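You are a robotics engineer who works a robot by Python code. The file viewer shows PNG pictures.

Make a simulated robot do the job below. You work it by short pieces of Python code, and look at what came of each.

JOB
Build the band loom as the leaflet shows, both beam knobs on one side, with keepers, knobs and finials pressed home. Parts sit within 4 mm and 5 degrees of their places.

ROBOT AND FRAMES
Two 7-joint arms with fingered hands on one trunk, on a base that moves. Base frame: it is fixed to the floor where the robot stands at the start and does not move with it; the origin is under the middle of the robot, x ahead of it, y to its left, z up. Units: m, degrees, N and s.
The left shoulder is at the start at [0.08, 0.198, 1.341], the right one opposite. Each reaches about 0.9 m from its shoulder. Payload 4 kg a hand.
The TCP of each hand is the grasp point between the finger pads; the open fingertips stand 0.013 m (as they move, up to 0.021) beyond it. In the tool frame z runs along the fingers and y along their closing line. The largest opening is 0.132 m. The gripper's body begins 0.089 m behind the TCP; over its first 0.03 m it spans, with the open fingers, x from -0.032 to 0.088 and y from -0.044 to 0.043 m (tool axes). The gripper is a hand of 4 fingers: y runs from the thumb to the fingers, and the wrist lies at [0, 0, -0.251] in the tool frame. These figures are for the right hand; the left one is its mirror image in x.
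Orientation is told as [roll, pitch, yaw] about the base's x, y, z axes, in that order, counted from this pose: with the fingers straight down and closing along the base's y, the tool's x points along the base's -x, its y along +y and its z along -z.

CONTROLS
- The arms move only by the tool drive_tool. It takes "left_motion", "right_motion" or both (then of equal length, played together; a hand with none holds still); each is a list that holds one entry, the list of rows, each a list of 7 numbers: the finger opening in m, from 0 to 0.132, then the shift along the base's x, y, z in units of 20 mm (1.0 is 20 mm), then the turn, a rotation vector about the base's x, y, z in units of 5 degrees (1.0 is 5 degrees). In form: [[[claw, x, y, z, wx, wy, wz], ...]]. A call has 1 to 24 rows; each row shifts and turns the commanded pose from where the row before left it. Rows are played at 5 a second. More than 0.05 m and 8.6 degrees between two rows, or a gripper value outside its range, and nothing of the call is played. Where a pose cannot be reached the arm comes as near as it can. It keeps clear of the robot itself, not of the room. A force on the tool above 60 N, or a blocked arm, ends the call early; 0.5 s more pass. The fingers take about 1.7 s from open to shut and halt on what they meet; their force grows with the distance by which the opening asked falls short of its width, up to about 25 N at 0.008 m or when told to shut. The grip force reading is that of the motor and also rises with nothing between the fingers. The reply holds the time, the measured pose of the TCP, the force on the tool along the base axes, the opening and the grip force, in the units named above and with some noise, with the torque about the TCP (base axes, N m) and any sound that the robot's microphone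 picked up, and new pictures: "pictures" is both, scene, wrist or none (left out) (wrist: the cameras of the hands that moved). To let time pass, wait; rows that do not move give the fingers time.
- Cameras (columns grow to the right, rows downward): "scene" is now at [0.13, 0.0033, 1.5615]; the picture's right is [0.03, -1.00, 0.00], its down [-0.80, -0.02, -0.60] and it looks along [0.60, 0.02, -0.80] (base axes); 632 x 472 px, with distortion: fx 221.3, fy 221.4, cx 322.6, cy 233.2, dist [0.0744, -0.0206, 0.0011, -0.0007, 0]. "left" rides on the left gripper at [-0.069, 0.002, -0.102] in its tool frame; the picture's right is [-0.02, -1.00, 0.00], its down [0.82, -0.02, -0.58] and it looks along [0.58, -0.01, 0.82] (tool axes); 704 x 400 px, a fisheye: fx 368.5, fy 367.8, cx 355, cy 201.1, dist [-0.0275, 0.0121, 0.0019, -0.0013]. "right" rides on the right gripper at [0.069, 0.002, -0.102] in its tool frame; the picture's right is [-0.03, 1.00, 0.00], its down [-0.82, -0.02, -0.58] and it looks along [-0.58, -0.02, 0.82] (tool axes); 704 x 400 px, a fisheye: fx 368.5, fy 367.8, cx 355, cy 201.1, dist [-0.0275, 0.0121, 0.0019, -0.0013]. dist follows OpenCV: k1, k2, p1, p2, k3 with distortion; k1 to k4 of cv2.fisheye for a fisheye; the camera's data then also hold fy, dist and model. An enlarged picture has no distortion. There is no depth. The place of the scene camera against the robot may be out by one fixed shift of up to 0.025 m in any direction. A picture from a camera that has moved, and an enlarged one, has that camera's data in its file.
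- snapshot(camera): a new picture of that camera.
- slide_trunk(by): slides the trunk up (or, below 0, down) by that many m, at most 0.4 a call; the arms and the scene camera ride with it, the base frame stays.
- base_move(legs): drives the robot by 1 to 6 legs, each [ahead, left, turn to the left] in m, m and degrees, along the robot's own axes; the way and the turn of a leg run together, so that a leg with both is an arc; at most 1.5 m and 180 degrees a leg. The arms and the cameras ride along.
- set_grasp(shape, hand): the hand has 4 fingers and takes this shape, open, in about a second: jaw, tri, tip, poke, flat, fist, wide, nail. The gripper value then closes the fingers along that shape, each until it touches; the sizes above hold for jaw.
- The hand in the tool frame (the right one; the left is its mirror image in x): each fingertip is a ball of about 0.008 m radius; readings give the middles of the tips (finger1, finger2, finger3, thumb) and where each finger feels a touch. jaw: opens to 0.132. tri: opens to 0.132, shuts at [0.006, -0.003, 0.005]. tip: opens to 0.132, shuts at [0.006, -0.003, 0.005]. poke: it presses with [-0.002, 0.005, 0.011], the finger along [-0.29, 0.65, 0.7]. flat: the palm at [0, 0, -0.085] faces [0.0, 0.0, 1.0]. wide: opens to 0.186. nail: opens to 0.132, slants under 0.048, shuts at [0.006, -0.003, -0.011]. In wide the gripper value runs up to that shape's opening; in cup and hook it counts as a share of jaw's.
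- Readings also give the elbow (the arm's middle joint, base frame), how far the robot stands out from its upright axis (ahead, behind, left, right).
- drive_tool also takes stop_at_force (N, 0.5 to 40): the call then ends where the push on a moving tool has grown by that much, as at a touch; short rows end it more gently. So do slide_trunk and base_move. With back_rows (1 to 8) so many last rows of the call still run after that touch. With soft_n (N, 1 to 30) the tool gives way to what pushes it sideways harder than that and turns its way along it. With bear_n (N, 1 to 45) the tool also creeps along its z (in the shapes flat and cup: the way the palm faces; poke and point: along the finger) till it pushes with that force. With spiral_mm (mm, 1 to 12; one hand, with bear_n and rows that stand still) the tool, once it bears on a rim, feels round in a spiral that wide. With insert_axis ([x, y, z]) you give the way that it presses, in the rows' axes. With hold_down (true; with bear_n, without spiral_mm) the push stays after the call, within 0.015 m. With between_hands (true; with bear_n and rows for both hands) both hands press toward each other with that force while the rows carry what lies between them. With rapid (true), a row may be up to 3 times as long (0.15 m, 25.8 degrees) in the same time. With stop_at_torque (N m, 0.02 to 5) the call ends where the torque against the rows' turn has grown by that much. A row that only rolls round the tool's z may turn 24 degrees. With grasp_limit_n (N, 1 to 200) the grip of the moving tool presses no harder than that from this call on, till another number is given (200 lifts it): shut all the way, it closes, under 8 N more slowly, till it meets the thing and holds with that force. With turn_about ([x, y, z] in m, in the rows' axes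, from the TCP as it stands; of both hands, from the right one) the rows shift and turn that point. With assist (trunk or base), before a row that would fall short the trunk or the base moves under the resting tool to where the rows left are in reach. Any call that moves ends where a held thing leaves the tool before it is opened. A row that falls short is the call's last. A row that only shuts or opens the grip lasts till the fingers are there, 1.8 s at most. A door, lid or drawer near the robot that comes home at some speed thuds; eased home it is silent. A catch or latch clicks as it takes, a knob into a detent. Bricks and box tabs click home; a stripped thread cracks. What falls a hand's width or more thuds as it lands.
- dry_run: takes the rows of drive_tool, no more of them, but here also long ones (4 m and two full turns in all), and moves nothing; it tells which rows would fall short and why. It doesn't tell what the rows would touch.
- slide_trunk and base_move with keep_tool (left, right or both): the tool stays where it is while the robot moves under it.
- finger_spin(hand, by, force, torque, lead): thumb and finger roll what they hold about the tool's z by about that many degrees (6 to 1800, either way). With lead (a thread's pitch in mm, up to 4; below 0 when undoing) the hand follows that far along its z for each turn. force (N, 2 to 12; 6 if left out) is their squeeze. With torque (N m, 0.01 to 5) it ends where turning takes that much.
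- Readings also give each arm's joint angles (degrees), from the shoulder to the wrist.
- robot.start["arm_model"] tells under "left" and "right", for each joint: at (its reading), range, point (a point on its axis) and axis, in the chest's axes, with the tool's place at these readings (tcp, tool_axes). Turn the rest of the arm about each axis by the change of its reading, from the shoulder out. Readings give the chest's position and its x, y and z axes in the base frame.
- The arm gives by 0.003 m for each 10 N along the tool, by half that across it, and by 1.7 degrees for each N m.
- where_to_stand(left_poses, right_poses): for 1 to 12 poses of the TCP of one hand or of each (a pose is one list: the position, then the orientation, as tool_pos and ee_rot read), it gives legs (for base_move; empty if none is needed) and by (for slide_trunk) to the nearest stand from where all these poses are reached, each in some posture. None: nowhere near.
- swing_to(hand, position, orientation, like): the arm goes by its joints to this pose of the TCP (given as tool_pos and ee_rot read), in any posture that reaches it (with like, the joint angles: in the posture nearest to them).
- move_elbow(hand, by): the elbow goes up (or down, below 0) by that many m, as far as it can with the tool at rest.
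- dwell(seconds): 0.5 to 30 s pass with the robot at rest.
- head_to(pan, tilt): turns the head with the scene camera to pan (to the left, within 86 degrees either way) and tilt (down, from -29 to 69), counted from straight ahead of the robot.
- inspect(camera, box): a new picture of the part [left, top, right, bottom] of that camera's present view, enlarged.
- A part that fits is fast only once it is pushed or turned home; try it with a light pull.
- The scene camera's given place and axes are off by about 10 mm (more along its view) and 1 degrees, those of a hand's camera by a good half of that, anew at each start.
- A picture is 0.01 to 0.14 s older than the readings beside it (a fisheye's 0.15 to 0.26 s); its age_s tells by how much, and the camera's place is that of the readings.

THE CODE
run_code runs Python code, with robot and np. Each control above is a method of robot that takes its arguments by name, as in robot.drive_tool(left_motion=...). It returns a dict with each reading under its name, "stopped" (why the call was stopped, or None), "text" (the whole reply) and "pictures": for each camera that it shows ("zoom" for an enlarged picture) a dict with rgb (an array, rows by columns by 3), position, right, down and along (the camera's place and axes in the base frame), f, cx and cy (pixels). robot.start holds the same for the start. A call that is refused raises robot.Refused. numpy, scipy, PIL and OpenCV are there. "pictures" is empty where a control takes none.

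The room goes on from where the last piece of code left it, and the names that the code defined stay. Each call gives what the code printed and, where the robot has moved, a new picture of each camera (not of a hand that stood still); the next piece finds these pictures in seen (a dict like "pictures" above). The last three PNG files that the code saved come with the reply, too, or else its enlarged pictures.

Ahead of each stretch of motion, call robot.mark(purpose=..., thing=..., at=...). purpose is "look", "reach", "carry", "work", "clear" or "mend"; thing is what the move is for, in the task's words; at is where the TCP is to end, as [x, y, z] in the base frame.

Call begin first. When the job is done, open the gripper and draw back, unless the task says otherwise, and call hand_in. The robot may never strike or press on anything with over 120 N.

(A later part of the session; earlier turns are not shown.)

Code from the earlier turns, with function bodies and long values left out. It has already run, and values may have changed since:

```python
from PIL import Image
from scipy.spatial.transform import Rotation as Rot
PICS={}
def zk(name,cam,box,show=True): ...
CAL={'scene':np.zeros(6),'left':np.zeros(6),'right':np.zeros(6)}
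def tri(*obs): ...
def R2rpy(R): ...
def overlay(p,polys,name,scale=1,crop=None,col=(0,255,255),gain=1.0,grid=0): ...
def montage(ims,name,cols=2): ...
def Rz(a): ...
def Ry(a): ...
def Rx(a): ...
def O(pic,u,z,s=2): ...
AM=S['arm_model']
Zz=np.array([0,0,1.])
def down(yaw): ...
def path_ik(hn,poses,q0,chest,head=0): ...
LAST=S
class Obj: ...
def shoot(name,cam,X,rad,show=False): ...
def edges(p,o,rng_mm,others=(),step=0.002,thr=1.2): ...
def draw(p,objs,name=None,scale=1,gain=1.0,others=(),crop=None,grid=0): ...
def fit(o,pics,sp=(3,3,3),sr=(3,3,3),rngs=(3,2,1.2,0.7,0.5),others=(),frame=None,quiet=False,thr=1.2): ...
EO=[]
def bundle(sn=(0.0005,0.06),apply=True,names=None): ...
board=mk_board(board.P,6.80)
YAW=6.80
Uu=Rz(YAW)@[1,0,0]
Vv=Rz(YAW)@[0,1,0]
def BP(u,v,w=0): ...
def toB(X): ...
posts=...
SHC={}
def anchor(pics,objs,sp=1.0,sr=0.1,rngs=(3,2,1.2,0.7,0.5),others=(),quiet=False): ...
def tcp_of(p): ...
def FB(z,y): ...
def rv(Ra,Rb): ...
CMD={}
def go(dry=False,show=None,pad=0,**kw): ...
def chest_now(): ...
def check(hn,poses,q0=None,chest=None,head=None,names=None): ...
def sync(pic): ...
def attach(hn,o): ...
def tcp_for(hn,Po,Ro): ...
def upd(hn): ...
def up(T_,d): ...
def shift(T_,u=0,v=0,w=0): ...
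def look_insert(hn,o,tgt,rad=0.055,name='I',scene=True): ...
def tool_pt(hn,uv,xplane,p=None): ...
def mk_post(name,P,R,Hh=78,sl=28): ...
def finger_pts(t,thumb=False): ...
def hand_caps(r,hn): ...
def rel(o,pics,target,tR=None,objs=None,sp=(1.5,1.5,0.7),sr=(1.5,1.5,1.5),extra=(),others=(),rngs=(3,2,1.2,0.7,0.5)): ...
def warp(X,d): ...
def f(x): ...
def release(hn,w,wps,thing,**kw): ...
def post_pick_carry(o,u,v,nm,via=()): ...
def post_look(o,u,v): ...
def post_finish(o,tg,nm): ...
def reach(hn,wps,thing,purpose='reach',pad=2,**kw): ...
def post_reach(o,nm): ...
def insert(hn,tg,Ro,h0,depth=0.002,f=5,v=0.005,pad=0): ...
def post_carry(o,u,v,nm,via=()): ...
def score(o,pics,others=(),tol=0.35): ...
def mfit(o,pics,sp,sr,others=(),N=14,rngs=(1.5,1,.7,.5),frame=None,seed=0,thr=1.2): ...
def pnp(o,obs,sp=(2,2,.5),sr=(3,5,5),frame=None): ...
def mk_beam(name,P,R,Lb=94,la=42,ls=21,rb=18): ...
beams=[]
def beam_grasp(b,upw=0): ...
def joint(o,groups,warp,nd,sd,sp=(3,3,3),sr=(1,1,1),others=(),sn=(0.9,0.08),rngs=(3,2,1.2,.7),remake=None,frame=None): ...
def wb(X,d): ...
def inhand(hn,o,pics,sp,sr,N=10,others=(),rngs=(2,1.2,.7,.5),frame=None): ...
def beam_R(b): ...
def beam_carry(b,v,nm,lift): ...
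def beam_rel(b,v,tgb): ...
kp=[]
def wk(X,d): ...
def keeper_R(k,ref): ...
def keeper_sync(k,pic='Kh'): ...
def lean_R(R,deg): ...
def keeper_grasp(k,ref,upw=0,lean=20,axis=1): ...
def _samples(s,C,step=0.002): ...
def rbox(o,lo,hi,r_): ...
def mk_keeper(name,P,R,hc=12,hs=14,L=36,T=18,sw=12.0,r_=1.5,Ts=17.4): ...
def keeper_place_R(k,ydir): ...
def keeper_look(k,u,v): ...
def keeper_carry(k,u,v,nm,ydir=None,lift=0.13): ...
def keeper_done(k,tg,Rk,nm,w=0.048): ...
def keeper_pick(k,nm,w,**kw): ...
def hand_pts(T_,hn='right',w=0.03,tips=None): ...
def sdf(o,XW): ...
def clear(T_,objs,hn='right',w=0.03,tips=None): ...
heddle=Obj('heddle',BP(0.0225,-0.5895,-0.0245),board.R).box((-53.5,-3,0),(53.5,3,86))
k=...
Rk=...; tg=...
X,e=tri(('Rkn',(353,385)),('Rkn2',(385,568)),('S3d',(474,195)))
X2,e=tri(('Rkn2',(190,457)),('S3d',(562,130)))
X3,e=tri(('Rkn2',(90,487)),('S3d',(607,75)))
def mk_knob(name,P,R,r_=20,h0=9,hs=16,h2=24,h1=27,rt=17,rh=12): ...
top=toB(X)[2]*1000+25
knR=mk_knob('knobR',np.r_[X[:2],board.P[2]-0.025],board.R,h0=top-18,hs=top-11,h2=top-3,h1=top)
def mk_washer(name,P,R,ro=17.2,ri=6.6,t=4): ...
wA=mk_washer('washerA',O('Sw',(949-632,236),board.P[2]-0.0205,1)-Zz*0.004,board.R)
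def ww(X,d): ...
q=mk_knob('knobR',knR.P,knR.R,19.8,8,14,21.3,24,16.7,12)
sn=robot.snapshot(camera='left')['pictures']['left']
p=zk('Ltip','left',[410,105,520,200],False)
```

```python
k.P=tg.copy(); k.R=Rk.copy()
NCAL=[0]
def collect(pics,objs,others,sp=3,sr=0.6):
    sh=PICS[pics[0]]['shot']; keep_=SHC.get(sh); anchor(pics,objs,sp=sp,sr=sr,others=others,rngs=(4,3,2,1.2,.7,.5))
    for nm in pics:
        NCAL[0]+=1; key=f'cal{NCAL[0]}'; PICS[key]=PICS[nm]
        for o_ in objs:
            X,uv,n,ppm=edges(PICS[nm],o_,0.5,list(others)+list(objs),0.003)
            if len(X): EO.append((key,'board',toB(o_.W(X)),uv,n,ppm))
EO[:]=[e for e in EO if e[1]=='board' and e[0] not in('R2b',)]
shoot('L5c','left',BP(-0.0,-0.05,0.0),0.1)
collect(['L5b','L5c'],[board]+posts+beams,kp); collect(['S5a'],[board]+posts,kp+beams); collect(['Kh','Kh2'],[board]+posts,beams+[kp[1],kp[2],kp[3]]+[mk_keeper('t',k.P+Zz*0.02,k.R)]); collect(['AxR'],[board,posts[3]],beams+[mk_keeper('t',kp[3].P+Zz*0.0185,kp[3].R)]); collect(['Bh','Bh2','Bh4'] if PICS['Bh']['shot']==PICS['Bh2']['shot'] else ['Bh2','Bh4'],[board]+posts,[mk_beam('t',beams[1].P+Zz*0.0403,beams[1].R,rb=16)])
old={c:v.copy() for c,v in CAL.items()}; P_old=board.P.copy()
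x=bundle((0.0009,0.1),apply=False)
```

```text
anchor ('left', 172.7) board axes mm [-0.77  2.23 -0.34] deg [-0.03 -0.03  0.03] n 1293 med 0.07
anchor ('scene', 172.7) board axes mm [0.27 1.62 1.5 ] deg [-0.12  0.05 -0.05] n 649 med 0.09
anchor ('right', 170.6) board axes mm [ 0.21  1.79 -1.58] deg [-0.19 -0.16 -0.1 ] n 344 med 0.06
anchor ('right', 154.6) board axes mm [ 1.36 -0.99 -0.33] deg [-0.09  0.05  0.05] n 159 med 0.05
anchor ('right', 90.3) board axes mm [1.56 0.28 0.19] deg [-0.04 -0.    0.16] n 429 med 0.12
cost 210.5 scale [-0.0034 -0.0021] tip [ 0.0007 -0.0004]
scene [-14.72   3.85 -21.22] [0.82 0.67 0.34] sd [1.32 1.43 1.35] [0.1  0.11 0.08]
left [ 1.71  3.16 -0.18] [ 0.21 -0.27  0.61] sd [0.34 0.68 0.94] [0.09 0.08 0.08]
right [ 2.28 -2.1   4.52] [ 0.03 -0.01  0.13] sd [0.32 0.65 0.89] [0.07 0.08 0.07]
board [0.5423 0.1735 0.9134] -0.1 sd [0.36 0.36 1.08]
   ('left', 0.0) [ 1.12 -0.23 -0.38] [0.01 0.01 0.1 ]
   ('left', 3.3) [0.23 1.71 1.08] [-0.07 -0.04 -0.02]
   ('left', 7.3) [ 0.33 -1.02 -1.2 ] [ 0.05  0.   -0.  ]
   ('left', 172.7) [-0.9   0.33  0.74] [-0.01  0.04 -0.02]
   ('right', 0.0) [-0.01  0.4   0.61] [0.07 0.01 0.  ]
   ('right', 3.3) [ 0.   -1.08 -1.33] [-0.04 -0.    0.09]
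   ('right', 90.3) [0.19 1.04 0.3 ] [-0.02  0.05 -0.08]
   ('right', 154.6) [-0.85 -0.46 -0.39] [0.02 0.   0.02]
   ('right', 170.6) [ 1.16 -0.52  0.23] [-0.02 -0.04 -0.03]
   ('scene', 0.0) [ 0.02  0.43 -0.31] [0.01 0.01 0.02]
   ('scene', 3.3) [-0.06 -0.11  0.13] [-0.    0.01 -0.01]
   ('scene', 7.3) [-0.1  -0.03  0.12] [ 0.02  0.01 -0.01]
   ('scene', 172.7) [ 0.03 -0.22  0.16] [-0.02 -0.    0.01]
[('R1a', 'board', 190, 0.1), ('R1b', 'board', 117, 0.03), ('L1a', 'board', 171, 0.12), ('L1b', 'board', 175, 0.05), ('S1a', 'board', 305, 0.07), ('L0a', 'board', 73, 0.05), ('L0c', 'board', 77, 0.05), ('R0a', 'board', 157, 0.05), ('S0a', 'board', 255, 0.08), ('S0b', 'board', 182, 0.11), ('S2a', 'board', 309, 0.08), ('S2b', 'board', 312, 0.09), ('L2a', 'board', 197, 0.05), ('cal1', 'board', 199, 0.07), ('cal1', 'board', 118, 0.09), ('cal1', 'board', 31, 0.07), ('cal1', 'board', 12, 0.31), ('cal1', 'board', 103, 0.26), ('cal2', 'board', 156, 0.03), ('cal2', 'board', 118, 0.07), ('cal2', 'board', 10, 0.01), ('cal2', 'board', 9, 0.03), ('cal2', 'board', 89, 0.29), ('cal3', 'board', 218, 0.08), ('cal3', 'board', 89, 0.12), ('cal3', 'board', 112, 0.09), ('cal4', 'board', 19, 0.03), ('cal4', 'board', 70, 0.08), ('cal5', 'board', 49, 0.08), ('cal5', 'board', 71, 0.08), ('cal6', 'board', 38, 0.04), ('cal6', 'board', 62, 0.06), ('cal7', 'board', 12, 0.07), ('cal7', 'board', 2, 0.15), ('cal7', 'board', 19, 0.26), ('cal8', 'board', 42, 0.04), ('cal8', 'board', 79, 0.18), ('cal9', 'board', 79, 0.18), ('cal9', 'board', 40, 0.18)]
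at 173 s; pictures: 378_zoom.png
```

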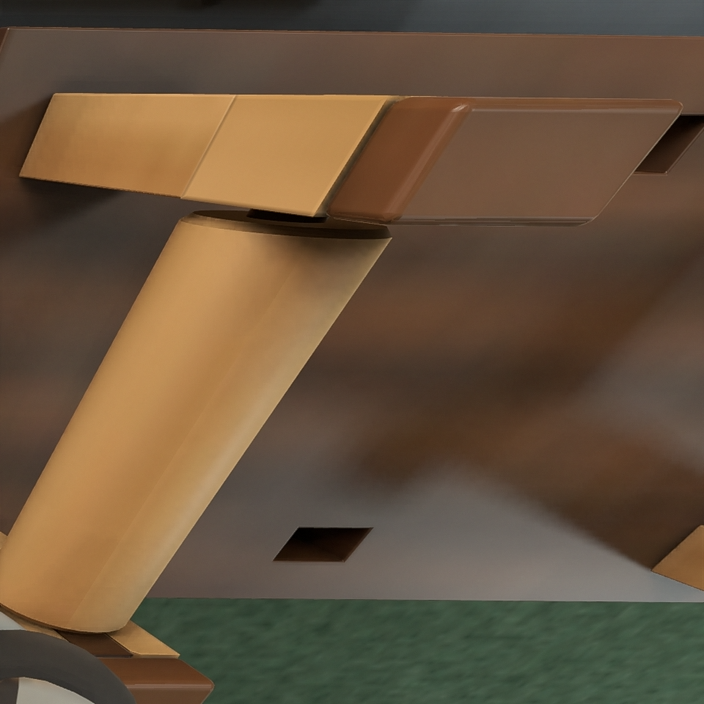

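```python
loom=[board]+posts+beams+kp
anchor(['L5b','L5c'],[board]+posts,others=loom); anchor(['S5a'],[board]+posts,others=loom)
WZ=board.P[2]-0.025
def mk_washer(name,P,R,ro=17.0,ri=6.45,t=4.9):
    o=Obj(name,P,R); o.cyl(ro,0,t,sil=False); o.circle(ri,t); return o
q=mk_washer('washerA',wA.P,wA.R); wA.__dict__.update(q.__dict__); fit(wA,['Rw','S5c'],(1,1,1),(0,0,0),rngs=(1.5,1,.5)); print(toB(wA.P))
wB=mk_washer('washerB',O('S5b',(336,91),WZ+0.005,1)-Zz*0.005,board.R); fit(wB,['S5b','L5a'],(2,2,1.5),(0,0,0)); print(toB(wB.P))
knL=mk_knob('knobL',O('S5b',(322,312),WZ+0.024,1)-Zz*0.024,board.R,19.8,8,14,21.3,24,16.7,12); fit(knL,['S5b','L5a','L0b'],(2,2,1.5),(0,0,0),rngs=(2,1.2,.7,.5)); print(toB(knL.P))
def mk_finial(name,P,R,r_=10,hc=12,H_=24):
    o=Obj(name,P,R); o.cyl(r_,0,hc); o.cyls.append((r_*0.8/1000,0,(H_-4)/1000,np.zeros(2))); return o
fL=mk_finial('finialL',O('S5b',(361,203),WZ+0.003,1)-Zz*0.003,board.R); fR=mk_finial('finialR',BP(0.166,-0.1135,-0.025),board.R)
def mk_bar(name,P,R,L=156,W=30,T=12,hs=61.5,rh=5.0):
    o=Obj(name,P,R); o.box((-W/2,-L/2,0),(W/2,L/2,T)); o.circle(rh,T,(0,hs)); o.circle(rh,T,(0,-hs)); return o
bar=mk_bar('bar',BP(0.107,0.1455,-0.0188),board.R)
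def wbar(X,d):
    X=X.copy(); hole=(abs(X[:,0])<0.0065)&(abs(X[:,1])<0.07); X[~hole,1]*=1+d[0]/0.156; X[~hole,0]*=1+d[1]/0.03; X[X[:,2]>0.001,2]*=1+d[2]/0.012; sg=np.sign(X[hole,1]); c=np.c_[0*sg,sg*0.0615]; X[hole,:2]=c+(X[hole,:2]-c)*(1+d[4]/0.005)+np.c_[0*sg,sg*d[3]]; return X
dbar=joint(bar,[['S5c'],['L5b'],['Rbar']],wbar,5,(1,1,1,1,.5),sp=(2,2,2),sr=(.2,.2,1),sn=(.2,.02),others=loom,rngs=(2,1.2,.7,.5),remake=lambda d:mk_bar('b',0*Zz,np.eye(3),156+d[0],30+d[1],12+d[2],61.5+d[3],5+d[4]))
def mk_upright(name,P,R,H_=122,W=36,T=22,g0=29,gw=7,gd=7,pr=4,pl=22,px=-3.5):
    """local z up the upright, origin at the shoulder; groove on the +x face"""
    o=Obj(name,P,R); o.box((-T/2,-W/2,0),(T/2,W/2,H_)); o.box((-6,-12,-17),(6,12,0),edges=False); o.cyl(pr,H_,H_+pl-1,xy=(px,0),rims=(1,))
    for a in(-1,1):
        o.seg((T/2,a*gw/2,g0),(T/2,a*gw/2,H_-4))
        for c in(-1,1): o.seg((6*a,12*c,0),(6*a,12*c,-15))
    o.seg((T/2,-W/2,g0),(T/2,W/2,g0)); return o
def lying(ang): z=Rz(ang)@[1,0,0]; return np.stack([Zz,np.cross(z,Zz),z],1)
a=O('S5c',(778-632,111),WZ+0.022,1); b_=O('S5c',(758-632,180),WZ+0.022,1); uL=mk_upright('uprightL',(a+b_)/2-Zz*0.011,lying(-84.05))
uR=mk_upright('uprightR',(O('Su2',(185,353),WZ+0.022)+O('Su2',(213,497),WZ+0.022))/2-Zz*0.011,lying(-86))
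def wu(X,d):
    X=X.copy(); peg=X[:,2]>0.1235+0*d[0]; body=~peg&(X[:,2]>=0); X[peg,2]+=d[0]+d[3]*(X[peg,2]>0.14); X[peg,0]+=d[4]; top=body&(X[:,2]>0.03); X[top,2]+=d[0]*(X[top,2]-0.03)/0.092; X[body&(abs(X[:,1])>0.005),1]*=1+d[1]/0.036; X[body,0]*=1+d[2]/0.022; return X
rm=lambda d:mk_upright('u',0*Zz,np.eye(3),122+d[0],36+d[1],22+d[2],pl=22+d[3],px=-3.5+d[4])
joint(uL,[['S5c'],['Rup']],wu,5,(1,.5,.5,1.5,1),sp=(2,2,2),sr=(.2,.2,1),sn=(.2,.02),rngs=(2,1.2,.7,.5),remake=rm)
joint(uR,[['S3f'],['RuR']],wu,5,(1,.5,.5,1.5,1),sp=(2,2,2),sr=(.2,.2,1),sn=(.2,.02),rngs=(2,1.2,.7,.5),remake=rm)
montage([draw(p,[wB,knL,fL],others=loom) for p in('S5b','L5a')]+[draw('Rup',[uL,bar]),draw('RuR',[uR])],'a.png'); draw('Rf',[fR],'b.png',gain=1.3,grid=50)
```

```text
anchor ('left', 172.7) board axes mm [-0.7   2.   -0.26] deg [-0.01 -0.01  0.03] n 1009 med 0.06
anchor ('scene', 172.7) board axes mm [-0.21  0.36  0.8 ] deg [-0.02 -0.   -0.03] n 649 med 0.1
washerA: P=[0.7447 0.2383 0.8855] moved mm [ 0.69 -0.01 -0.42] deg [-0.  0. -0.] sd [0.15 0.09 0.17] [0. 0. 0.] n=202 med=0.14
[ 0.2082  0.0401 -0.0267]
washerB: P=[0.5771 0.4331 0.8846] moved mm [ 1.42  1.87 -2.49] deg [-0.  0. -0.] sd [0.06 0.05 0.11] [0. 0. 0.] n=185 med=0.06
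[ 0.0649  0.2534 -0.0275]
knobL: P=[0.4772 0.3913 0.8885] moved mm [0.09 0.89 1.34] deg [ 0. -0. -0.] sd [0.05 0.05 0.13] [0. 0. 0.] n=379 med=0.21
[-0.0393  0.2237 -0.0237]
bar at [107.87 146.69 -19.4 ] rot [-0.05  0.18 -0.02] dims [ 0.08 -0.1  -0.05  0.54  0.55] med 0.05 shots [array([-0.1, -0. ,  0. ]), array([-0. , -0.1, -0. ]), array([ 0.1, -0.1, -0.1])]
uprightL at [186.35 226.09 -15.77] rot [ 0.05  0.07 -0.12] dims [-1.09  0.16 -0.29  1.78 -1.45] med 0.06 shots [array([-0., -0.,  0.]), array([ 0., -0., -0.])]
uprightR at [ 168.86 -335.18  -15.11] rot [ 0.01 -0.03 -0.1 ] dims [-0.33  0.11 -0.35  1.73  1.45] med 0.06 shots [array([ 0. , -0.1,  0. ]), array([ 0. , -0.1, -0. ])]
at 173 s; pictures: a.png, b.png
```

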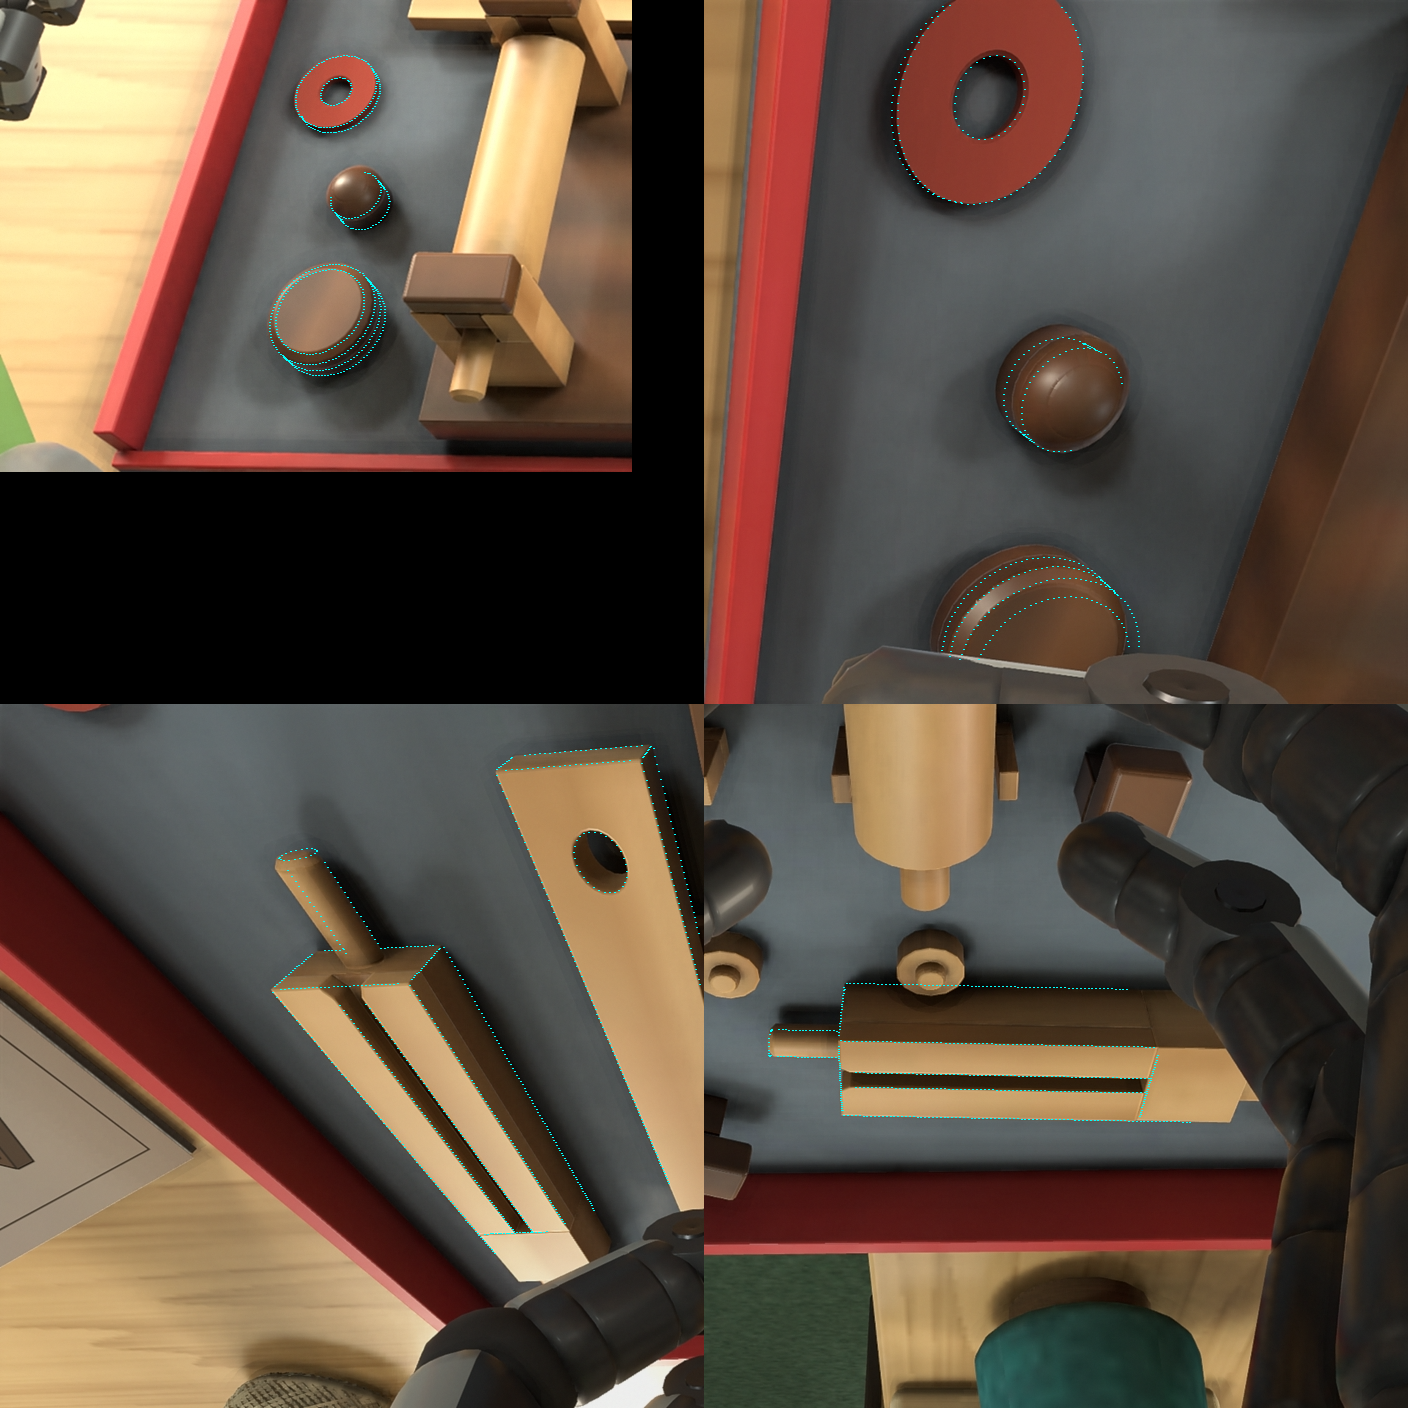

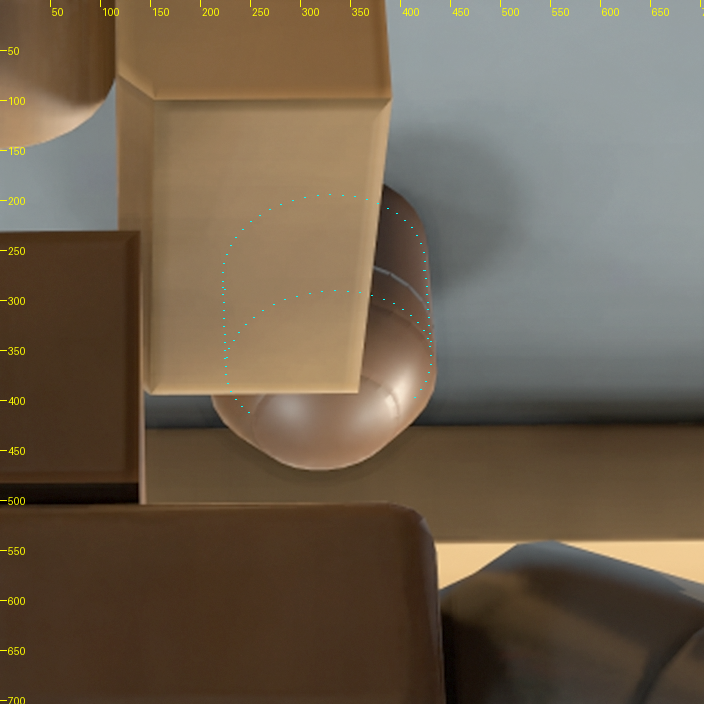

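```python
c0,hd=chest_now(); print(toB(c0),hd,LAST['trunk travel left (down, up)'])
RHL=FB((1,0,0),(0,1,0))        # left: camera on top
for back,side,cz in [(0.15,0.05,1.30),(0.20,0.05,1.30),(0.25,0.05,1.30),(0.20,0.05,1.22),(0.20,0.05,1.40)]:
    ch=c0-Uu*back+Vv*side; ch[2]=cz; print('back',back,'side',side,'z',cz)
    check('left',[(BP(0,0.1,0.16),down(YAW)),(BP(-.12,-.14,.056),RHL),(BP(-.062,-.14,.056),RHL),(BP(-.12,-.14,.056),RHL),(BP(-.08,0.1,.14),FB((1,0,-1),(0,1,0))),(BP(.065,.253,-.023),down(YAW)),(BP(.0,.253,.05),down(YAW)),(BP(-.12,.14,.056),RHL),(BP(-.062,.14,.056),RHL)],chest=ch,names='up preR R preR mid wB up preL L'.split())
print(robot.where_to_stand(left_poses=[list(BP(-.12,-.14,.056))+list(R2rpy(RHL)),list(BP(-.12,.14,.056))+list(R2rpy(RHL)),list(BP(.065,.253,-.023))+[0,0,6.8]])['text'])
```

```text
[-0.4104 -0.1111  0.4986] 6.62113180363862 [-0.821, 0.019]
back 0.15 side 0.05 z 1.3
   up [  -4.   14.   90.   13.   73. -162.  167.] err 0.0 worst 5.2 elbow [0.24 0.26 1.21]
   preR [-63.  -8.  -4. 120. -52. -73. 171.] err 52.4 worst 52.4 elbow [0.04 0.27 0.96]
   R [-55.  -3.  -4. 113. -55. -64. 171.] err 37.8 worst 44.5 elbow [0.05 0.25 0.96]
   preR [-63.  -8.  -4. 120. -52. -73. 171.] err 52.4 worst 52.4 elbow [0.04 0.27 0.96]
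   mid [  -9.   -7.   19.  140.   45. -137.  146.] err 0.1 worst 26.6 elbow [0.1  0.25 0.98]
   wB [  12.   43.    1.   64.   52. -138.  130.] err 0.0 worst 0.1 elbow [0.29 0.33 1.08]
   up [  14.   14.   53.   51.   72. -162.  149.] err 0.2 worst 0.2 elbow [0.24 0.32 1.1 ]
   preL [  2. -36. -10. 133. -28.   4. 116.] err 0.7 worst 0.7 elbow [-0.14  0.22  1.02]
   L [  2. -46.  29. 106. -41.   2. 130.] err 0.2 worst 0.2 elbow [-0.09  0.23  1.01]
back 0.2 side 0.05 z 1.3
   up [  -4.   30.   70.   16.   69. -158.  162.] err 0.1 worst 0.1 elbow [0.24 0.26 1.22]
   preR [-56.  -2.  -8. 116. -54. -65. 171.] err 39.7 worst 39.7 elbow [-0.    0.25  0.96]
   R [-49.   3.  -7. 107. -57. -58. 171.] err 29.2 worst 33.8 elbow [0.03 0.22 0.96]
   preR [-56.  -2.  -7. 115. -54. -66. 171.] err 39.6 worst 39.6 elbow [-0.    0.25  0.96]
   mid [  -7.    6.    9.  136.   45. -135.  144.] err 0.0 worst 11.4 elbow [0.1  0.24 0.98]
   wB [  11.   62.  -12.   46.   40. -119.  119.] err 0.0 worst 0.1 elbow [0.28 0.34 1.14]
   up [  13.   35.   22.   60.   73. -163.  151.] err 0.0 worst 0.2 elbow [0.24 0.33 1.1 ]
   preL [  2. -26. -12. 130.  36.  -3.  55.] err 0.2 worst 0.2 elbow [-0.15  0.22  0.99]
   L [  1. -17. -10. 122.  13.  -7.  80.] err 0.2 worst 0.2 elbow [-0.09  0.23  0.97]
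back 0.25 side 0.05 z 1.3
   up [  -3.   47.   46.   20.   62. -151.  156.] err 0.1 worst 0.1 elbow [0.24 0.26 1.23]
   preR [-50.  10. -22. 116. -56. -58. 171.] err 30.1 worst 30.1 elbow [-0.03  0.22  0.96]
   R [-44.  16. -21. 106. -59. -51. 171.] err 23.7 worst 26.4 elbow [0.   0.2  0.97]
   preR [-50.   9. -21. 115. -56. -59. 171.] err 30.2 worst 30.2 elbow [-0.03  0.22  0.96]
   mid [  -6.   13.    7.  127.   42. -129.  140.] err 0.0 worst 0.5 elbow [0.08 0.24 0.99]
   wB [ 10.  81. -15.  13.  27. -92. 107.] err 25.9 worst 25.9 elbow [0.25 0.33 1.19]
   up [ 12.  99. -25.   3.  29. -97. 108.] err 23.6 worst 23.6 elbow [0.27 0.34 1.31]
   preL [  29.   52.  -25.    3.  163. -108.  -35.] err 200.3 worst 243.4 elbow [0.14 0.38 1.06]
   L [ 23.  57. -25.   3. 163. -96. -39.] err 178.2 worst 189.8 elbow [0.17 0.37 1.08]
back 0.2 side 0.05 z 1.22
   up [  -4.   41.   75.    3.   73. -163.  167.] err 8.5 worst 10.5 elbow [0.24 0.26 1.2 ]
   preR [-59.   4. -12. 123. -54. -73. 171.] err 7.2 worst 7.2 elbow [0.01 0.23 0.88]
   R [-52.   9. -12. 115. -56. -65. 170.] err 0.0 worst 1.9 elbow [0.04 0.21 0.89]
   preR [-59.   4. -12. 123. -54. -73. 171.] err 7.2 worst 7.2 elbow [0.01 0.23 0.88]
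   mid [  -7.    5.   36.  122.   67. -163.  166.] err 0.0 worst 0.1 elbow [0.15 0.24 0.95]
   wB [  11.   60.   -1.   50.   53. -139.  132.] err 0.1 worst 0.1 elbow [0.29 0.34 1.08]
   up [  13.   31.   55.   31.   73. -163.  151.] err 0.0 worst 0.1 elbow [0.24 0.33 1.1 ]
   preL [  2. -34.   6. 135.  10. -19.  89.] err 0.1 worst 0.1 elbow [-0.14  0.22  0.92]
   L [  1. -24.   8. 127.   9. -24.  93.] err 0.0 worst 0.1 elbow [-0.08  0.23  0.9 ]
back 0.2 side 0.05 z 1.4
   up [  -4.   22.   54.   35.   59. -147.  153.] err 0.0 worst 0.0 elbow [0.23 0.26 1.24]
   preR [-52.  -4.  -7. 107. -55. -55. 171.] err 76.8 worst 76.8 elbow [-0.01  0.25  1.06]
   R [-46.   2.  -7.  99. -58. -48. 171.] err 66.7 worst 71.2 elbow [0.02 0.23 1.06]
   preR [-52.  -4.  -7. 107. -55. -55. 171.] err 76.8 worst 76.8 elbow [-0.01  0.25  1.06]
   mid [  -7.   -4.    1.  132.   27. -102.  128.] err 0.2 worst 47.3 elbow [0.02 0.25 1.06]
   wB [ 11.  61.  -9.  26.  27. -92. 106.] err 13.2 worst 13.2 elbow [0.3  0.34 1.29]
   up [  13.   33.   14.   57.   48. -132.  126.] err 0.1 worst 0.1 elbow [0.23 0.32 1.17]
   preL [  5. -22. -12. 109. 163. -18. -65.] err 6.3 worst 6.3 elbow [-0.12  0.22  1.08]
   L [  3. -12. -12. 103. 163. -14. -66.] err 5.9 worst 6.1 elbow [-0.07  0.23  1.07]
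solution.py:74: UserWarning: Gimbal lock detected. Setting third angle to zero since it is not possible to uniquely determine all angles.
legs: []
by: 0.0
at 173 s; pictures: scene
```

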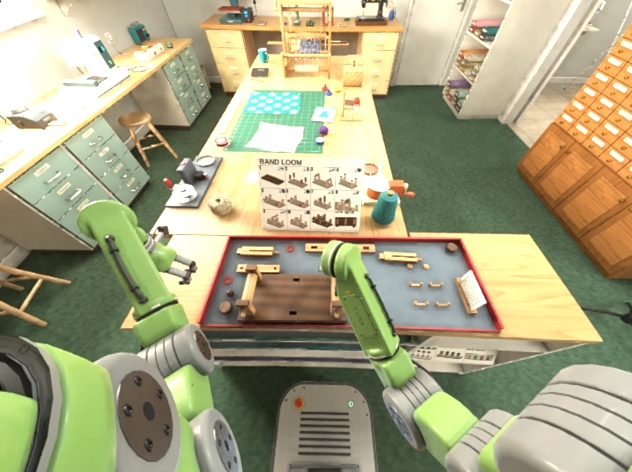

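```python
import warnings; warnings.filterwarnings('ignore')
def RH(hn,cam_ang):
    """hand level along +u; camera at cam_ang degrees from the top, positive toward the left"""
    c=np.array([0,np.sin(np.radians(cam_ang)),np.cos(np.radians(cam_ang))]); x=c*(1 if hn=='right' else -1); z=np.array([1.,0,0]); return board.R@np.stack([x,np.cross(z,x),z],1)
def marg(hn,q): lim=np.array(AM[hn]['range']); return np.minimum(q-lim[:,0],lim[:,1]-q).min()
for back,side,cz in [(0.18,0.17,1.31),(0.20,0.17,1.25),(0.20,0.10,1.25),(0.20,0.0,1.20)]:
    ch=c0-Uu*back+Vv*side; ch[2]=cz; print('== back',back,'side',side,'z',cz)
    for hn,st,vs in (('left',(BP(.065,.253,0.03),down(YAW)),(-.14,.14)),('right',(BP(.214-back,-.605+side,0.11),down(YAW)),(-.14,.14))):
        q0=path_ik(hn,[st],LAST[hn+'_joint angles'],ch,hd)[0][0]
        for v in vs:
            out=[]
            for ang in ((-90,-60,-30,0) if hn=='left' else (-180,-135,-90,-45,0)):
                o_=path_ik(hn,[(BP(-.13,v,.056),RH(hn,ang)),(BP(-.065,v,.056),RH(hn,ang))],q0,ch,hd); out.append(f"{ang}: e{1000*max(a[2] for a in o_):.0f} {np.round(o_[0][0]).astype(int).tolist()}")
            print(hn,v,*out,sep='\n      ')
```

```text
== back 0.18 side 0.17 z 1.31
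left
      -0.14
      -90: e0 [-72, 4, 20, 66, -65, -85, 115]
      -60: e0 [-72, 4, 19, 67, -65, -85, 144]
      -30: e2 [-72, 19, -12, 87, -64, -85, 171]
      0: e69 [-67, 9, -5, 103, -51, -75, 171]
left
      0.14
      -90: e0 [-42, -36, 14, 112, -78, -49, 103]
      -60: e0 [-42, -35, 11, 114, -77, -49, 133]
      -30: e0 [-42, -33, 8, 115, -77, -49, 162]
      0: e28 [-36, -26, -7, 130, -62, -41, 171]
right
      -0.14
      -180: e37 [0, -28, -17, 132, 163, -3, 108]
      -135: e12 [0, -28, -17, 132, 163, -3, 63]
      -90: e1 [0, -32, -9, 128, 163, -3, 18]
      -45: e1 [0, -30, -12, 130, 163, -3, -26]
      0: e258 [41, -6, 8, 146, 163, 152, 171]
right
      0.14
      -180: e0 [-65, -6, 0, 102, 71, 77, 152]
      -135: e0 [-65, -9, 6, 98, 71, 77, 107]
      -90: e0 [-65, -13, 15, 93, 71, 77, 63]
      -45: e0 [-65, -19, 27, 85, 70, 77, 20]
      0: e355 [0, 3, 0, 146, 163, 134, 171]
== back 0.2 side 0.17 z 1.25
left
      -0.14
      -90: e0 [-69, 3, 24, 73, -62, -83, 103]
      -60: e0 [-69, 3, 23, 74, -62, -83, 133]
      -30: e0 [-69, 4, 22, 75, -62, -83, 162]
      0: e42 [-67, 16, -9, 105, -52, -78, 171]
left
      0.14
      -90: e0 [-38, -35, 17, 120, -64, -46, 84]
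      -60: e0 [-38, -34, 14, 122, -63, -46, 113]
      -30: e0 [-38, -33, 13, 122, -63, -46, 143]
      0: e0 [-38, -27, 2, 129, -61, -46, 171]
right
      -0.14
      -180: e29 [-2, -21, -25, 146, 163, 12, 101]
      -135: e9 [-2, -21, -25, 146, 163, 12, 56]
      -90: e0 [0, -64, 51, 103, 163, 0, 17]
      -45: e0 [0, -64, 51, 103, 163, 0, -28]
      0: e247 [40, -1, 11, 146, 163, 156, 171]
right
      0.14
      -180: e0 [-62, -4, 0, 110, 78, 74, 140]
      -135: e0 [-62, -9, 10, 105, 78, 74, 96]
      -90: e0 [-62, -15, 22, 97, 77, 74, 53]
      -45: e0 [-62, -23, 38, 87, 76, 73, 12]
      0: e342 [-1, 8, 2, 146, 163, 135, 171]
== back 0.2 side 0.1 z 1.25
left
      -0.14
      -90: e0 [-65, -8, 23, 89, -62, -78, 97]
      -60: e0 [-65, -7, 21, 90, -62, -78, 127]
      -30: e0 [-65, -7, 21, 91, -61, -78, 157]
      0: e30 [-63, 4, -4, 112, -53, -75, 171]
left
      0.14
      -90: e0 [-17, -37, 9, 128, -55, -23, 65]
      -60: e0 [-17, -36, 6, 130, -54, -23, 94]
      -30: e0 [-17, -35, 4, 131, -54, -23, 124]
      0: e0 [-17, -35, 4, 131, -54, -23, 154]
right
      -0.14
      -180: e5 [-25, -24, -14, 139, 106, 31, 145]
      -135: e0 [-25, -30, -1, 133, 106, 31, 101]
      -90: e0 [-25, -35, 7, 128, 104, 31, 57]
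      -45: e0 [-25, -43, 22, 120, 101, 30, 17]
      0: e267 [33, -4, 15, 146, 163, 154, 171]
right
      0.14
      -180: e0 [-67, 7, 1, 98, 74, 80, 140]
      -135: e0 [-67, 2, 11, 92, 74, 80, 96]
      -90: e0 [-67, -5, 24, 84, 73, 80, 53]
      -45: e0 [-67, -12, 39, 72, 72, 79, 12]
      0: e368 [-13, 16, -9, 146, 163, 125, 171]
== back 0.2 side 0.0 z 1.2
left
      -0.14
      -90: e0 [-56, -18, 17, 116, -55, -70, 80]
      -60: e0 [-56, -18, 16, 117, -55, -71, 110]
      -30: e0 [-56, -18, 17, 117, -55, -70, 140]
      0: e0 [-56, -19, 18, 116, -55, -70, 170]
left
      0.14
      -90: e0 [20, -31, 2, 140, 54, -33, -33]
      -60: e0 [20, -32, 3, 140, 54, -33, -3]
      -30: e0 [20, -34, 6, 138, 54, -33, 26]
      0: e0 [20, -36, 10, 136, 55, -32, 55]
right
      -0.14
      -180: e0 [-48, -17, 0, 133, 94, 62, 130]
      -135: e0 [-48, -23, 11, 127, 94, 62, 87]
      -90: e0 [-48, -32, 26, 118, 92, 61, 45]
      -45: e0 [-48, -43, 45, 106, 89, 59, 6]
      0: e292 [20, -2, 19, 146, 163, 152, 171]
right
      0.14
      -180: e0 [-72, 22, 5, 80, 71, 86, 137]
      -135: e0 [-72, 17, 17, 72, 70, 86, 93]
      -90: e0 [-72, 10, 33, 60, 70, 85, 52]
      -45: e0 [-72, 4, 49, 45, 68, 85, 12]
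      0: e393 [-28, 31, -24, 146, 163, 110, 171]
at 173 s; pictures: none, as the robot has not moved
```

```python
_fp0=finger_pts
def finger_pts(t,thumb=False):
    if t[2]>-0.004: return _fp0(t,thumb)
    sg=np.sign(t[1]); y=abs(t[1]); x=t[0]
    return [np.array([x,sg*0.024,-0.098]),np.array([x,sg*(0.057+(y-0.03)*0.55+(0.005 if thumb else 0)),-0.053]),np.array([x,sg*(y+0.017),-0.021]),np.array(t)]
def nail_tips(w,hn='left'): sx=1 if hn=='right' else -1; y=w/2+0.0078; return [(sx*.018,y,-.011),(-sx*.018,y,-.011),(-sx*.018,-y,-.011),(sx*.018,-y,-.011)]
WF=-0.026; WZ=board.P[2]+WF
wall=Obj('wall',BP(0.2465,-0.645,WF),board.R).box((0,-8,0),(8,945,27)).box((-345,-8,0),(0,0,27)).box((-345,933,0),(0,941,27)).box((-345,0,0),(-337,933,8))
rack=Obj('rack',BP(0.206,-0.164,WF),board.R).box((-19,-140,0),(19,140,17))
for nm,q in (('uL',uL),('uR',uR)): m_=mk_upright('u',0*Zz,np.eye(3),121.5,36,21.8,pl=24); q.boxes,q.cyls,q.segs,q.circ,q.sil=m_.boxes,m_.cyls,m_.segs,m_.circ,m_.sil
fL=mk_finial('finialL',BP(0.0075,0.2265,WF),board.R,11,12,24); print(toB(O('S5b',(359,195),WZ+0.014,1)))
for yaw in range(-60,61,15): print('wA',yaw,clear((wA.P+Zz*(-0.003),down(YAW+yaw)),[wall,rack,uL,bar]+loom,'left',tips=nail_tips(0.036)))
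for yaw in range(-90,31,15): print('wB',yaw,clear((wB.P+Zz*(-0.003),down(YAW+yaw)),[wall,fL,uL,bar,knL]+loom,'left',tips=nail_tips(0.036)))
def knob_grasp(kn,yaw,lean=0,upw=0):
    R=lean_R(down(YAW+yaw),lean); return (kn.P+Zz*(0.0145+upw)-R[:,2]*0.0045,R)
for yaw in range(-45,46,15): print('knR',yaw,clear(knob_grasp(knR,yaw,6),[wall],'right',w=0.04))
for yaw in range(-90,91,15): print('knL',yaw,clear(knob_grasp(knL,yaw),[wall,fL]+loom,'left',w=0.04))
```

```text
[ 0.0134  0.2261 -0.012 ]
wA -60 {'wall': -12.8, 'rack': 16.9, 'uprightL': 28.1}
wA -45 {'wall': -14.3, 'rack': 8.7, 'uprightL': 19.9}
wA -30 {'wall': -11.0, 'rack': 5.4, 'uprightL': 9.6}
wA -15 {'wall': -2.2, 'rack': 5.1, 'uprightL': 4.4}
wA 0 {'wall': 9.1, 'rack': 8.0, 'uprightL': -2.6}
wA 15 {'wall': -2.7, 'rack': 6.0, 'uprightL': -2.1}
wA 30 {'wall': -11.5, 'rack': 6.1, 'uprightL': 5.1}
wA 45 {'wall': -14.4, 'rack': 9.5, 'uprightL': -2.3, 'bar': 30.0}
wA 60 {'wall': -12.8, 'rack': 18.4, 'uprightL': -2.4}
wB -90 {'wall': 5.3, 'finialL': -5.0, 'bar': -0.3, 'knobL': 23.0, 'post1': 7.4, 'beam1': 9.5, 'k2': 8.2}
wB -75 {'wall': -6.0, 'finialL': -1.9, 'bar': 10.0, 'knobL': 27.1, 'post1': 5.4, 'beam1': 17.4, 'k2': 6.3}
wB -60 {'wall': -14.8, 'finialL': 2.3, 'bar': 18.0, 'knobL': 26.4, 'board': 26.0, 'post1': 26.2, 'k2': 27.2}
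wB -45 {'wall': -12.8, 'finialL': -4.5, 'bar': 25.6, 'knobL': 27.1, 'board': 18.3, 'post1': 29.7}
wB -30 {'wall': -11.6, 'finialL': -0.6, 'bar': 17.4, 'board': 13.9, 'post1': 21.7}
wB -15 {'wall': -14.8, 'finialL': 9.0, 'bar': 9.4, 'board': 13.0, 'post1': 20.1}
wB 0 {'wall': -12.8, 'finialL': 20.0, 'bar': -0.9, 'board': 15.7, 'post1': 26.1}
wB 15 {'wall': -14.8, 'finialL': 27.7, 'bar': -11.4, 'board': 15.7, 'post1': 24.9}
wB 30 {'wall': -11.6, 'bar': -10.4, 'board': 16.3, 'post1': 27.2}
knR -45 {'wall': -10.9}
knR -30 {'wall': -7.8}
knR -15 {'wall': -7.0}
knR 0 {'wall': -6.8}
knR 15 {'wall': -8.6}
knR 30 {'wall': -9.0}
knR 45 {'wall': -10.9}
knL -90 {'wall': 16.0, 'finialL': 3.9, 'board': 21.0, 'post2': 6.3, 'beam1': 12.6, 'k3': -3.9}
knL -75 {'wall': 13.3, 'finialL': -0.3, 'board': 11.9, 'post2': 9.4, 'beam1': 12.3, 'k3': 8.0}
knL -60 {'wall': 12.2, 'finialL': -4.7, 'board': 5.1, 'post1': 27.7, 'post2': 12.1, 'beam1': 12.4, 'k2': 27.8, 'k3': 20.2}
knL -45 {'wall': 12.9, 'finialL': -3.0, 'board': 1.0, 'post1': 22.2, 'post2': 1.4, 'beam1': 13.2, 'k2': 22.3, 'k3': 15.5}
knL -30 {'wall': 11.6, 'finialL': 3.0, 'board': -0.5, 'post1': 23.4, 'post2': -3.6, 'beam1': 4.6, 'k2': 23.4, 'k3': 16.4}
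knL -15 {'wall': 11.9, 'finialL': 10.6, 'board': -0.3, 'post1': 25.8, 'post2': 2.4, 'beam1': 3.0, 'k2': 26.0, 'k3': 20.9}
knL 0 {'wall': 15.0, 'finialL': 19.0, 'board': 1.8, 'post2': 6.1, 'beam1': 5.3, 'k3': 21.2}
knL 15 {'wall': 11.9, 'finialL': 14.5, 'board': -0.3, 'post2': 3.6, 'beam1': 7.8, 'k3': 15.6}
knL 30 {'wall': 11.5, 'finialL': 6.4, 'board': -0.5, 'post2': 10.9, 'beam1': 8.1, 'k3': 13.2}
knL 45 {'wall': 12.9, 'finialL': -0.1, 'board': 1.0, 'post2': 22.6, 'beam1': 11.5, 'k3': 22.8}
knL 60 {'wall': 12.1, 'finialL': -4.8, 'board': 5.1, 'beam1': 17.9}
knL 75 {'wall': 13.3, 'finialL': -3.2, 'board': 11.9, 'beam1': 26.7}
knL 90 {'wall': 16.0, 'finialL': 3.9, 'board': 21.0}
at 173 s; pictures: none, as the robot has not moved
```

```python
fL.P=BP(0.0134,0.226,WF)
def hand_pts(T_,hn='right',w=0.03,tips=None):
    sx=1 if hn=='right' else -1; out=[]; y=w/2+0.0075
    for i,t in enumerate(tips if tips is not None else [(sx*.018,y,.005),(-sx*.018,y,.005),(-sx*.018,-y,.005),(sx*.018,-y,.005)]):
        f=finger_pts(np.array(t),i==3)
        for a,b_,r0,r1 in((f[0],f[1],.011,.012),(f[1],f[2],.011,.010),(f[2],f[3],.0095,.008)): out+=[np.r_[a+(b_-a)*s,r0+(r1-r0)*s] for s in np.linspace(0,1,6)]
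    out+=[np.r_[sx*x,y_,z,0] for x in np.linspace(-.032,.088,9) for y_ in((-.02,0,.02) if x>.04 else(-.044,0,.044)) for z in(-.089,-.119)]
    out+=[np.r_[0,0,z,.052] for z in(-.15,-.18,-.21,-.25)]
    out=np.array(out); return T_[0]+out[:,:3]@T_[1].T,out[:,3]
def knob_grasp(kn,yaw=0,lu=0,lv=0,upw=0,hz=0.0155,dv=0):
    R=board.R@Ry(-lu)@Rx(-lv)@board.R.T@down(YAW+yaw); return (kn.P+Zz*(hz+upw)-R[:,2]*0.0045+Vv*dv,R)
print(knob_grasp(knR,0,5,7)[1][:,2]@board.R)
for lu,lv,hz in ((0,0,.0185),(0,8,.017),(3,8,.0165),(5,7,.016),(0,10,.0165)):
    t=knob_grasp(knR,0,lu,lv,hz=hz,dv=0.001); tp=t[0]+np.array([(a*.018,b_*.0215,.005) for a in(1,-1) for b_ in(1,-1)])@t[1].T
    print(lu,lv,clear(t,[wall,knR],w=0.033),np.round((tp[:,2]-knR.P[2])*1000,1))
for yaw in(-12,-9,-6): print(yaw,clear((wA.P+Zz*0.002-Zz*0.005,down(YAW+yaw)),[wall,rack,uL,bar],'left',tips=nail_tips(0.029)))
print('jaw wB',[(yaw,clear((wB.P+Zz*0.012,down(YAW+yaw)),[wall,fL,bar]+loom,'left',w=0.028)) for yaw in(-95,-90,-85,-10,-5)])
def arm_clear(o_,objs):
    pts=o_[3]; X=np.vstack([pts[i]+np.outer(np.linspace(0,1,8),pts[i+1]-pts[i]) for i in(2,3,4)]); return round(1000*float(min((sdf(q,X)-0.06).min() for q in objs)))
tK=knob_grasp(knR,0,3,8,hz=.0165); tW=(wA.P+Zz*(-0.003),down(YAW-9))
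for cz in (1.41,1.31):
    ch=c0.copy(); ch[2]=cz
    for hn,t in(('left',tW),('right',tK)):
        o_=check(hn,[up(t,0.05),t],chest=ch); print(cz,hn,arm_clear(o_[-1],loom+[heddle]))
```

```text
[ 0.0865 -0.1219 -0.9888]
0 0 {'wall': -0.2, 'knobR': 1.4} [18. 18. 18. 18.]
0 8 {'wall': 3.1, 'knobR': 1.3} [13.5 19.5 13.5 19.5]
3 8 {'wall': 2.5, 'knobR': 1.2} [12.1 18.1 14.  19.9]
5 7 {'wall': 1.3, 'knobR': 1.1} [11.3 16.5 14.5 19.7]
0 10 {'wall': 3.9, 'knobR': 1.2} [12.3 19.7 12.3 19.7]
-12 {'wall': 1.5, 'rack': 9.3, 'uprightL': 3.6}
-9 {'wall': 3.5, 'rack': 9.7, 'uprightL': 2.2}
-6 {'wall': 5.7, 'rack': 10.1, 'uprightL': 0.9}
jaw wB [(-95, {'wall': 3.6, 'finialL': 1.3, 'bar': -1.2, 'post1': 7.7, 'beam1': 16.5, 'k2': 10.0}), (-90, {'wall': 6.6, 'finialL': 0.8, 'bar': 1.6, 'post1': 7.4, 'beam1': 14.8, 'k2': 9.7}), (-85, {'wall': 3.6, 'finialL': 1.0, 'bar': 4.4, 'post1': 6.0, 'beam1': 15.2, 'k2': 8.5}), (-10, {'wall': -13.0, 'finialL': 9.3, 'bar': 6.4, 'board': 23.1, 'post1': 29.6}), (-5, {'wall': -11.8, 'finialL': 11.5, 'bar': 3.9, 'board': 23.7})]
   0 [  -5.   28.   24.   44.   40. -118.  126.] err 0.1 worst 0.1 elbow [0.44 0.23 1.19]
   1 [  -5.   32.   15.   40.   34. -106.  120.] err 0.0 worst 0.0 elbow [0.44 0.23 1.18]
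1.41 left 96
   0 [ 26.  51.   4.  37. 142. 103.  32.] err 0.0 worst 0.1 elbow [ 0.52 -0.27  1.24]
   1 [ 26.  61.  -8.  25. 149.  85.  41.] err 0.2 worst 0.2 elbow [ 0.53 -0.27  1.26]
1.41 right 153
   0 [  -5.   25.   41.   42.   53. -138.  139.] err 0.1 worst 0.1 elbow [0.44 0.23 1.12]
   1 [  -5.   26.   32.   44.   46. -129.  132.] err 0.0 worst 0.0 elbow [0.44 0.23 1.1 ]
1.31 left 53
   0 [ 26.  47.  17.  42. 130. 125.  19.] err 0.2 worst 0.2 elbow [ 0.52 -0.27  1.15]
   1 [ 26.  48.  10.  42. 136. 115.  26.] err 0.0 worst 0.0 elbow [ 0.52 -0.27  1.14]
1.31 right 117
at 173 s; pictures: none, as the robot has not moved
```

```python
keeper_done(k,tg,Rk,'fourth keeper',w=0.048)
hW=up(tW,0.035); hK=up(tK,0.04)
L_=dict(wps=[(BP(0.165,0.10,0.115),tW[1]),hW],blend=0.07,claw=0.029); R_=dict(wps=[(BP(0.17,-0.46,0.115),Rot.from_rotvec(rv(hK[1],CMD['right'][1])*0.3).as_matrix()@hK[1]),hK],blend=0.1,claw=0.034)
go(dry=True,left=L_,right=R_)
robot.mark(purpose='reach',thing='first washer (left hand) and first knob (right hand)',at=list(map(float,hW[0])))
r=go(left=L_,right=R_,pad=2); print(r['left_fingertips'])
shoot('Wh','left',wA.P,0.035); shoot('Nh','right',knR.P+Zz*0.015,0.04); shoot('Wh2','left',BP(0.06,0.03,0),0.07)
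montage([draw('Wh',[wA]),draw('Nh',[knR],gain=1.2)],'a.png')
```

```text
t=175.8 stopped=None
 right: P=[0.6338, 0.0454, 1.0414] rot=[-0.8, -28.9, 8.3] F=[0.0, 0.2, 0.8] T=[0.02, 0.0, -0.01] w=0.0476 g=0.1 q=[-31.4, -9.0, 30.3, 106.7, 119.3, 128.0, 67.6]
  right joints allow a turn about the tool's z of: [110.0, -250.0]
  right in board mm [  75.2 -138.3  129.3] minus aim mm [ 1.9 -1.2  0.5] deg [0.06 0.08 0.36]
left rows 16 worst 0.2 end q [  -5.   29.   22.   43.   38. -115.  124.]
right rows 16 worst 0.2 end q [ 26.  51.   3.  35. 143. 100.  34.]
every row is in reach
left fingertips at the last pose, as now bent (base frame): [[0.762, 0.267, 0.928], [0.726, 0.268, 0.928], [0.723, 0.208, 0.928], [0.759, 0.207, 0.928]]
right fingertips at the last pose, as now bent (base frame): [[0.807, -0.373, 0.939], [0.843, -0.369, 0.94], [0.85, -0.432, 0.949], [0.814, -0.436, 0.947]]
t=180.2 stopped=None
 left: P=[0.7413, 0.2356, 0.9174] rot=[0.0, -0.2, -2.1] F=[0.4, 0.1, 0.7] T=[0.05, -0.04, -0.03] w=0.0279 g=0.1 q=[-4.8, 22.0, 38.2, 31.5, 36.2, -111.3, 122.3]
 right: P=[0.8295, -0.4019, 0.9474] rot=[-7.7, -2.9, 6.7] F=[1.1, 0.3, 0.0] T=[0.0, -0.02, -0.03] w=0.0338 g=0.0 q=[25.9, 50.4, 3.7, 37.1, 142.4, 102.5, 32.4]
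  left_mean force: [-0.12, -0.09, -0.08]
  right_mean force: [0.12, 0.08, -0.13]
  left joints allow a turn about the tool's z of: [300.0, -50.0]
  right joints allow a turn about the tool's z of: [140.0, -210.0]
  left in board mm [204.5  37.8   5.3] minus aim mm [-3.7 -2.3 -0.1] deg [-0.03 -0.2   0.1 ]
  right in board mm [ 216.5 -605.7   35.3] minus aim mm [ 2.9 -0.9 -0.7] deg [ 0.3   0.1  -0.08]
[[-0.0185, 0.0217, -0.0115], [0.0181, 0.0221, -0.0108], [0.0184, -0.022, -0.011], [-0.0173, -0.0233, -0.0096]]
at 180 s; pictures: scene, right, left, a.png
```

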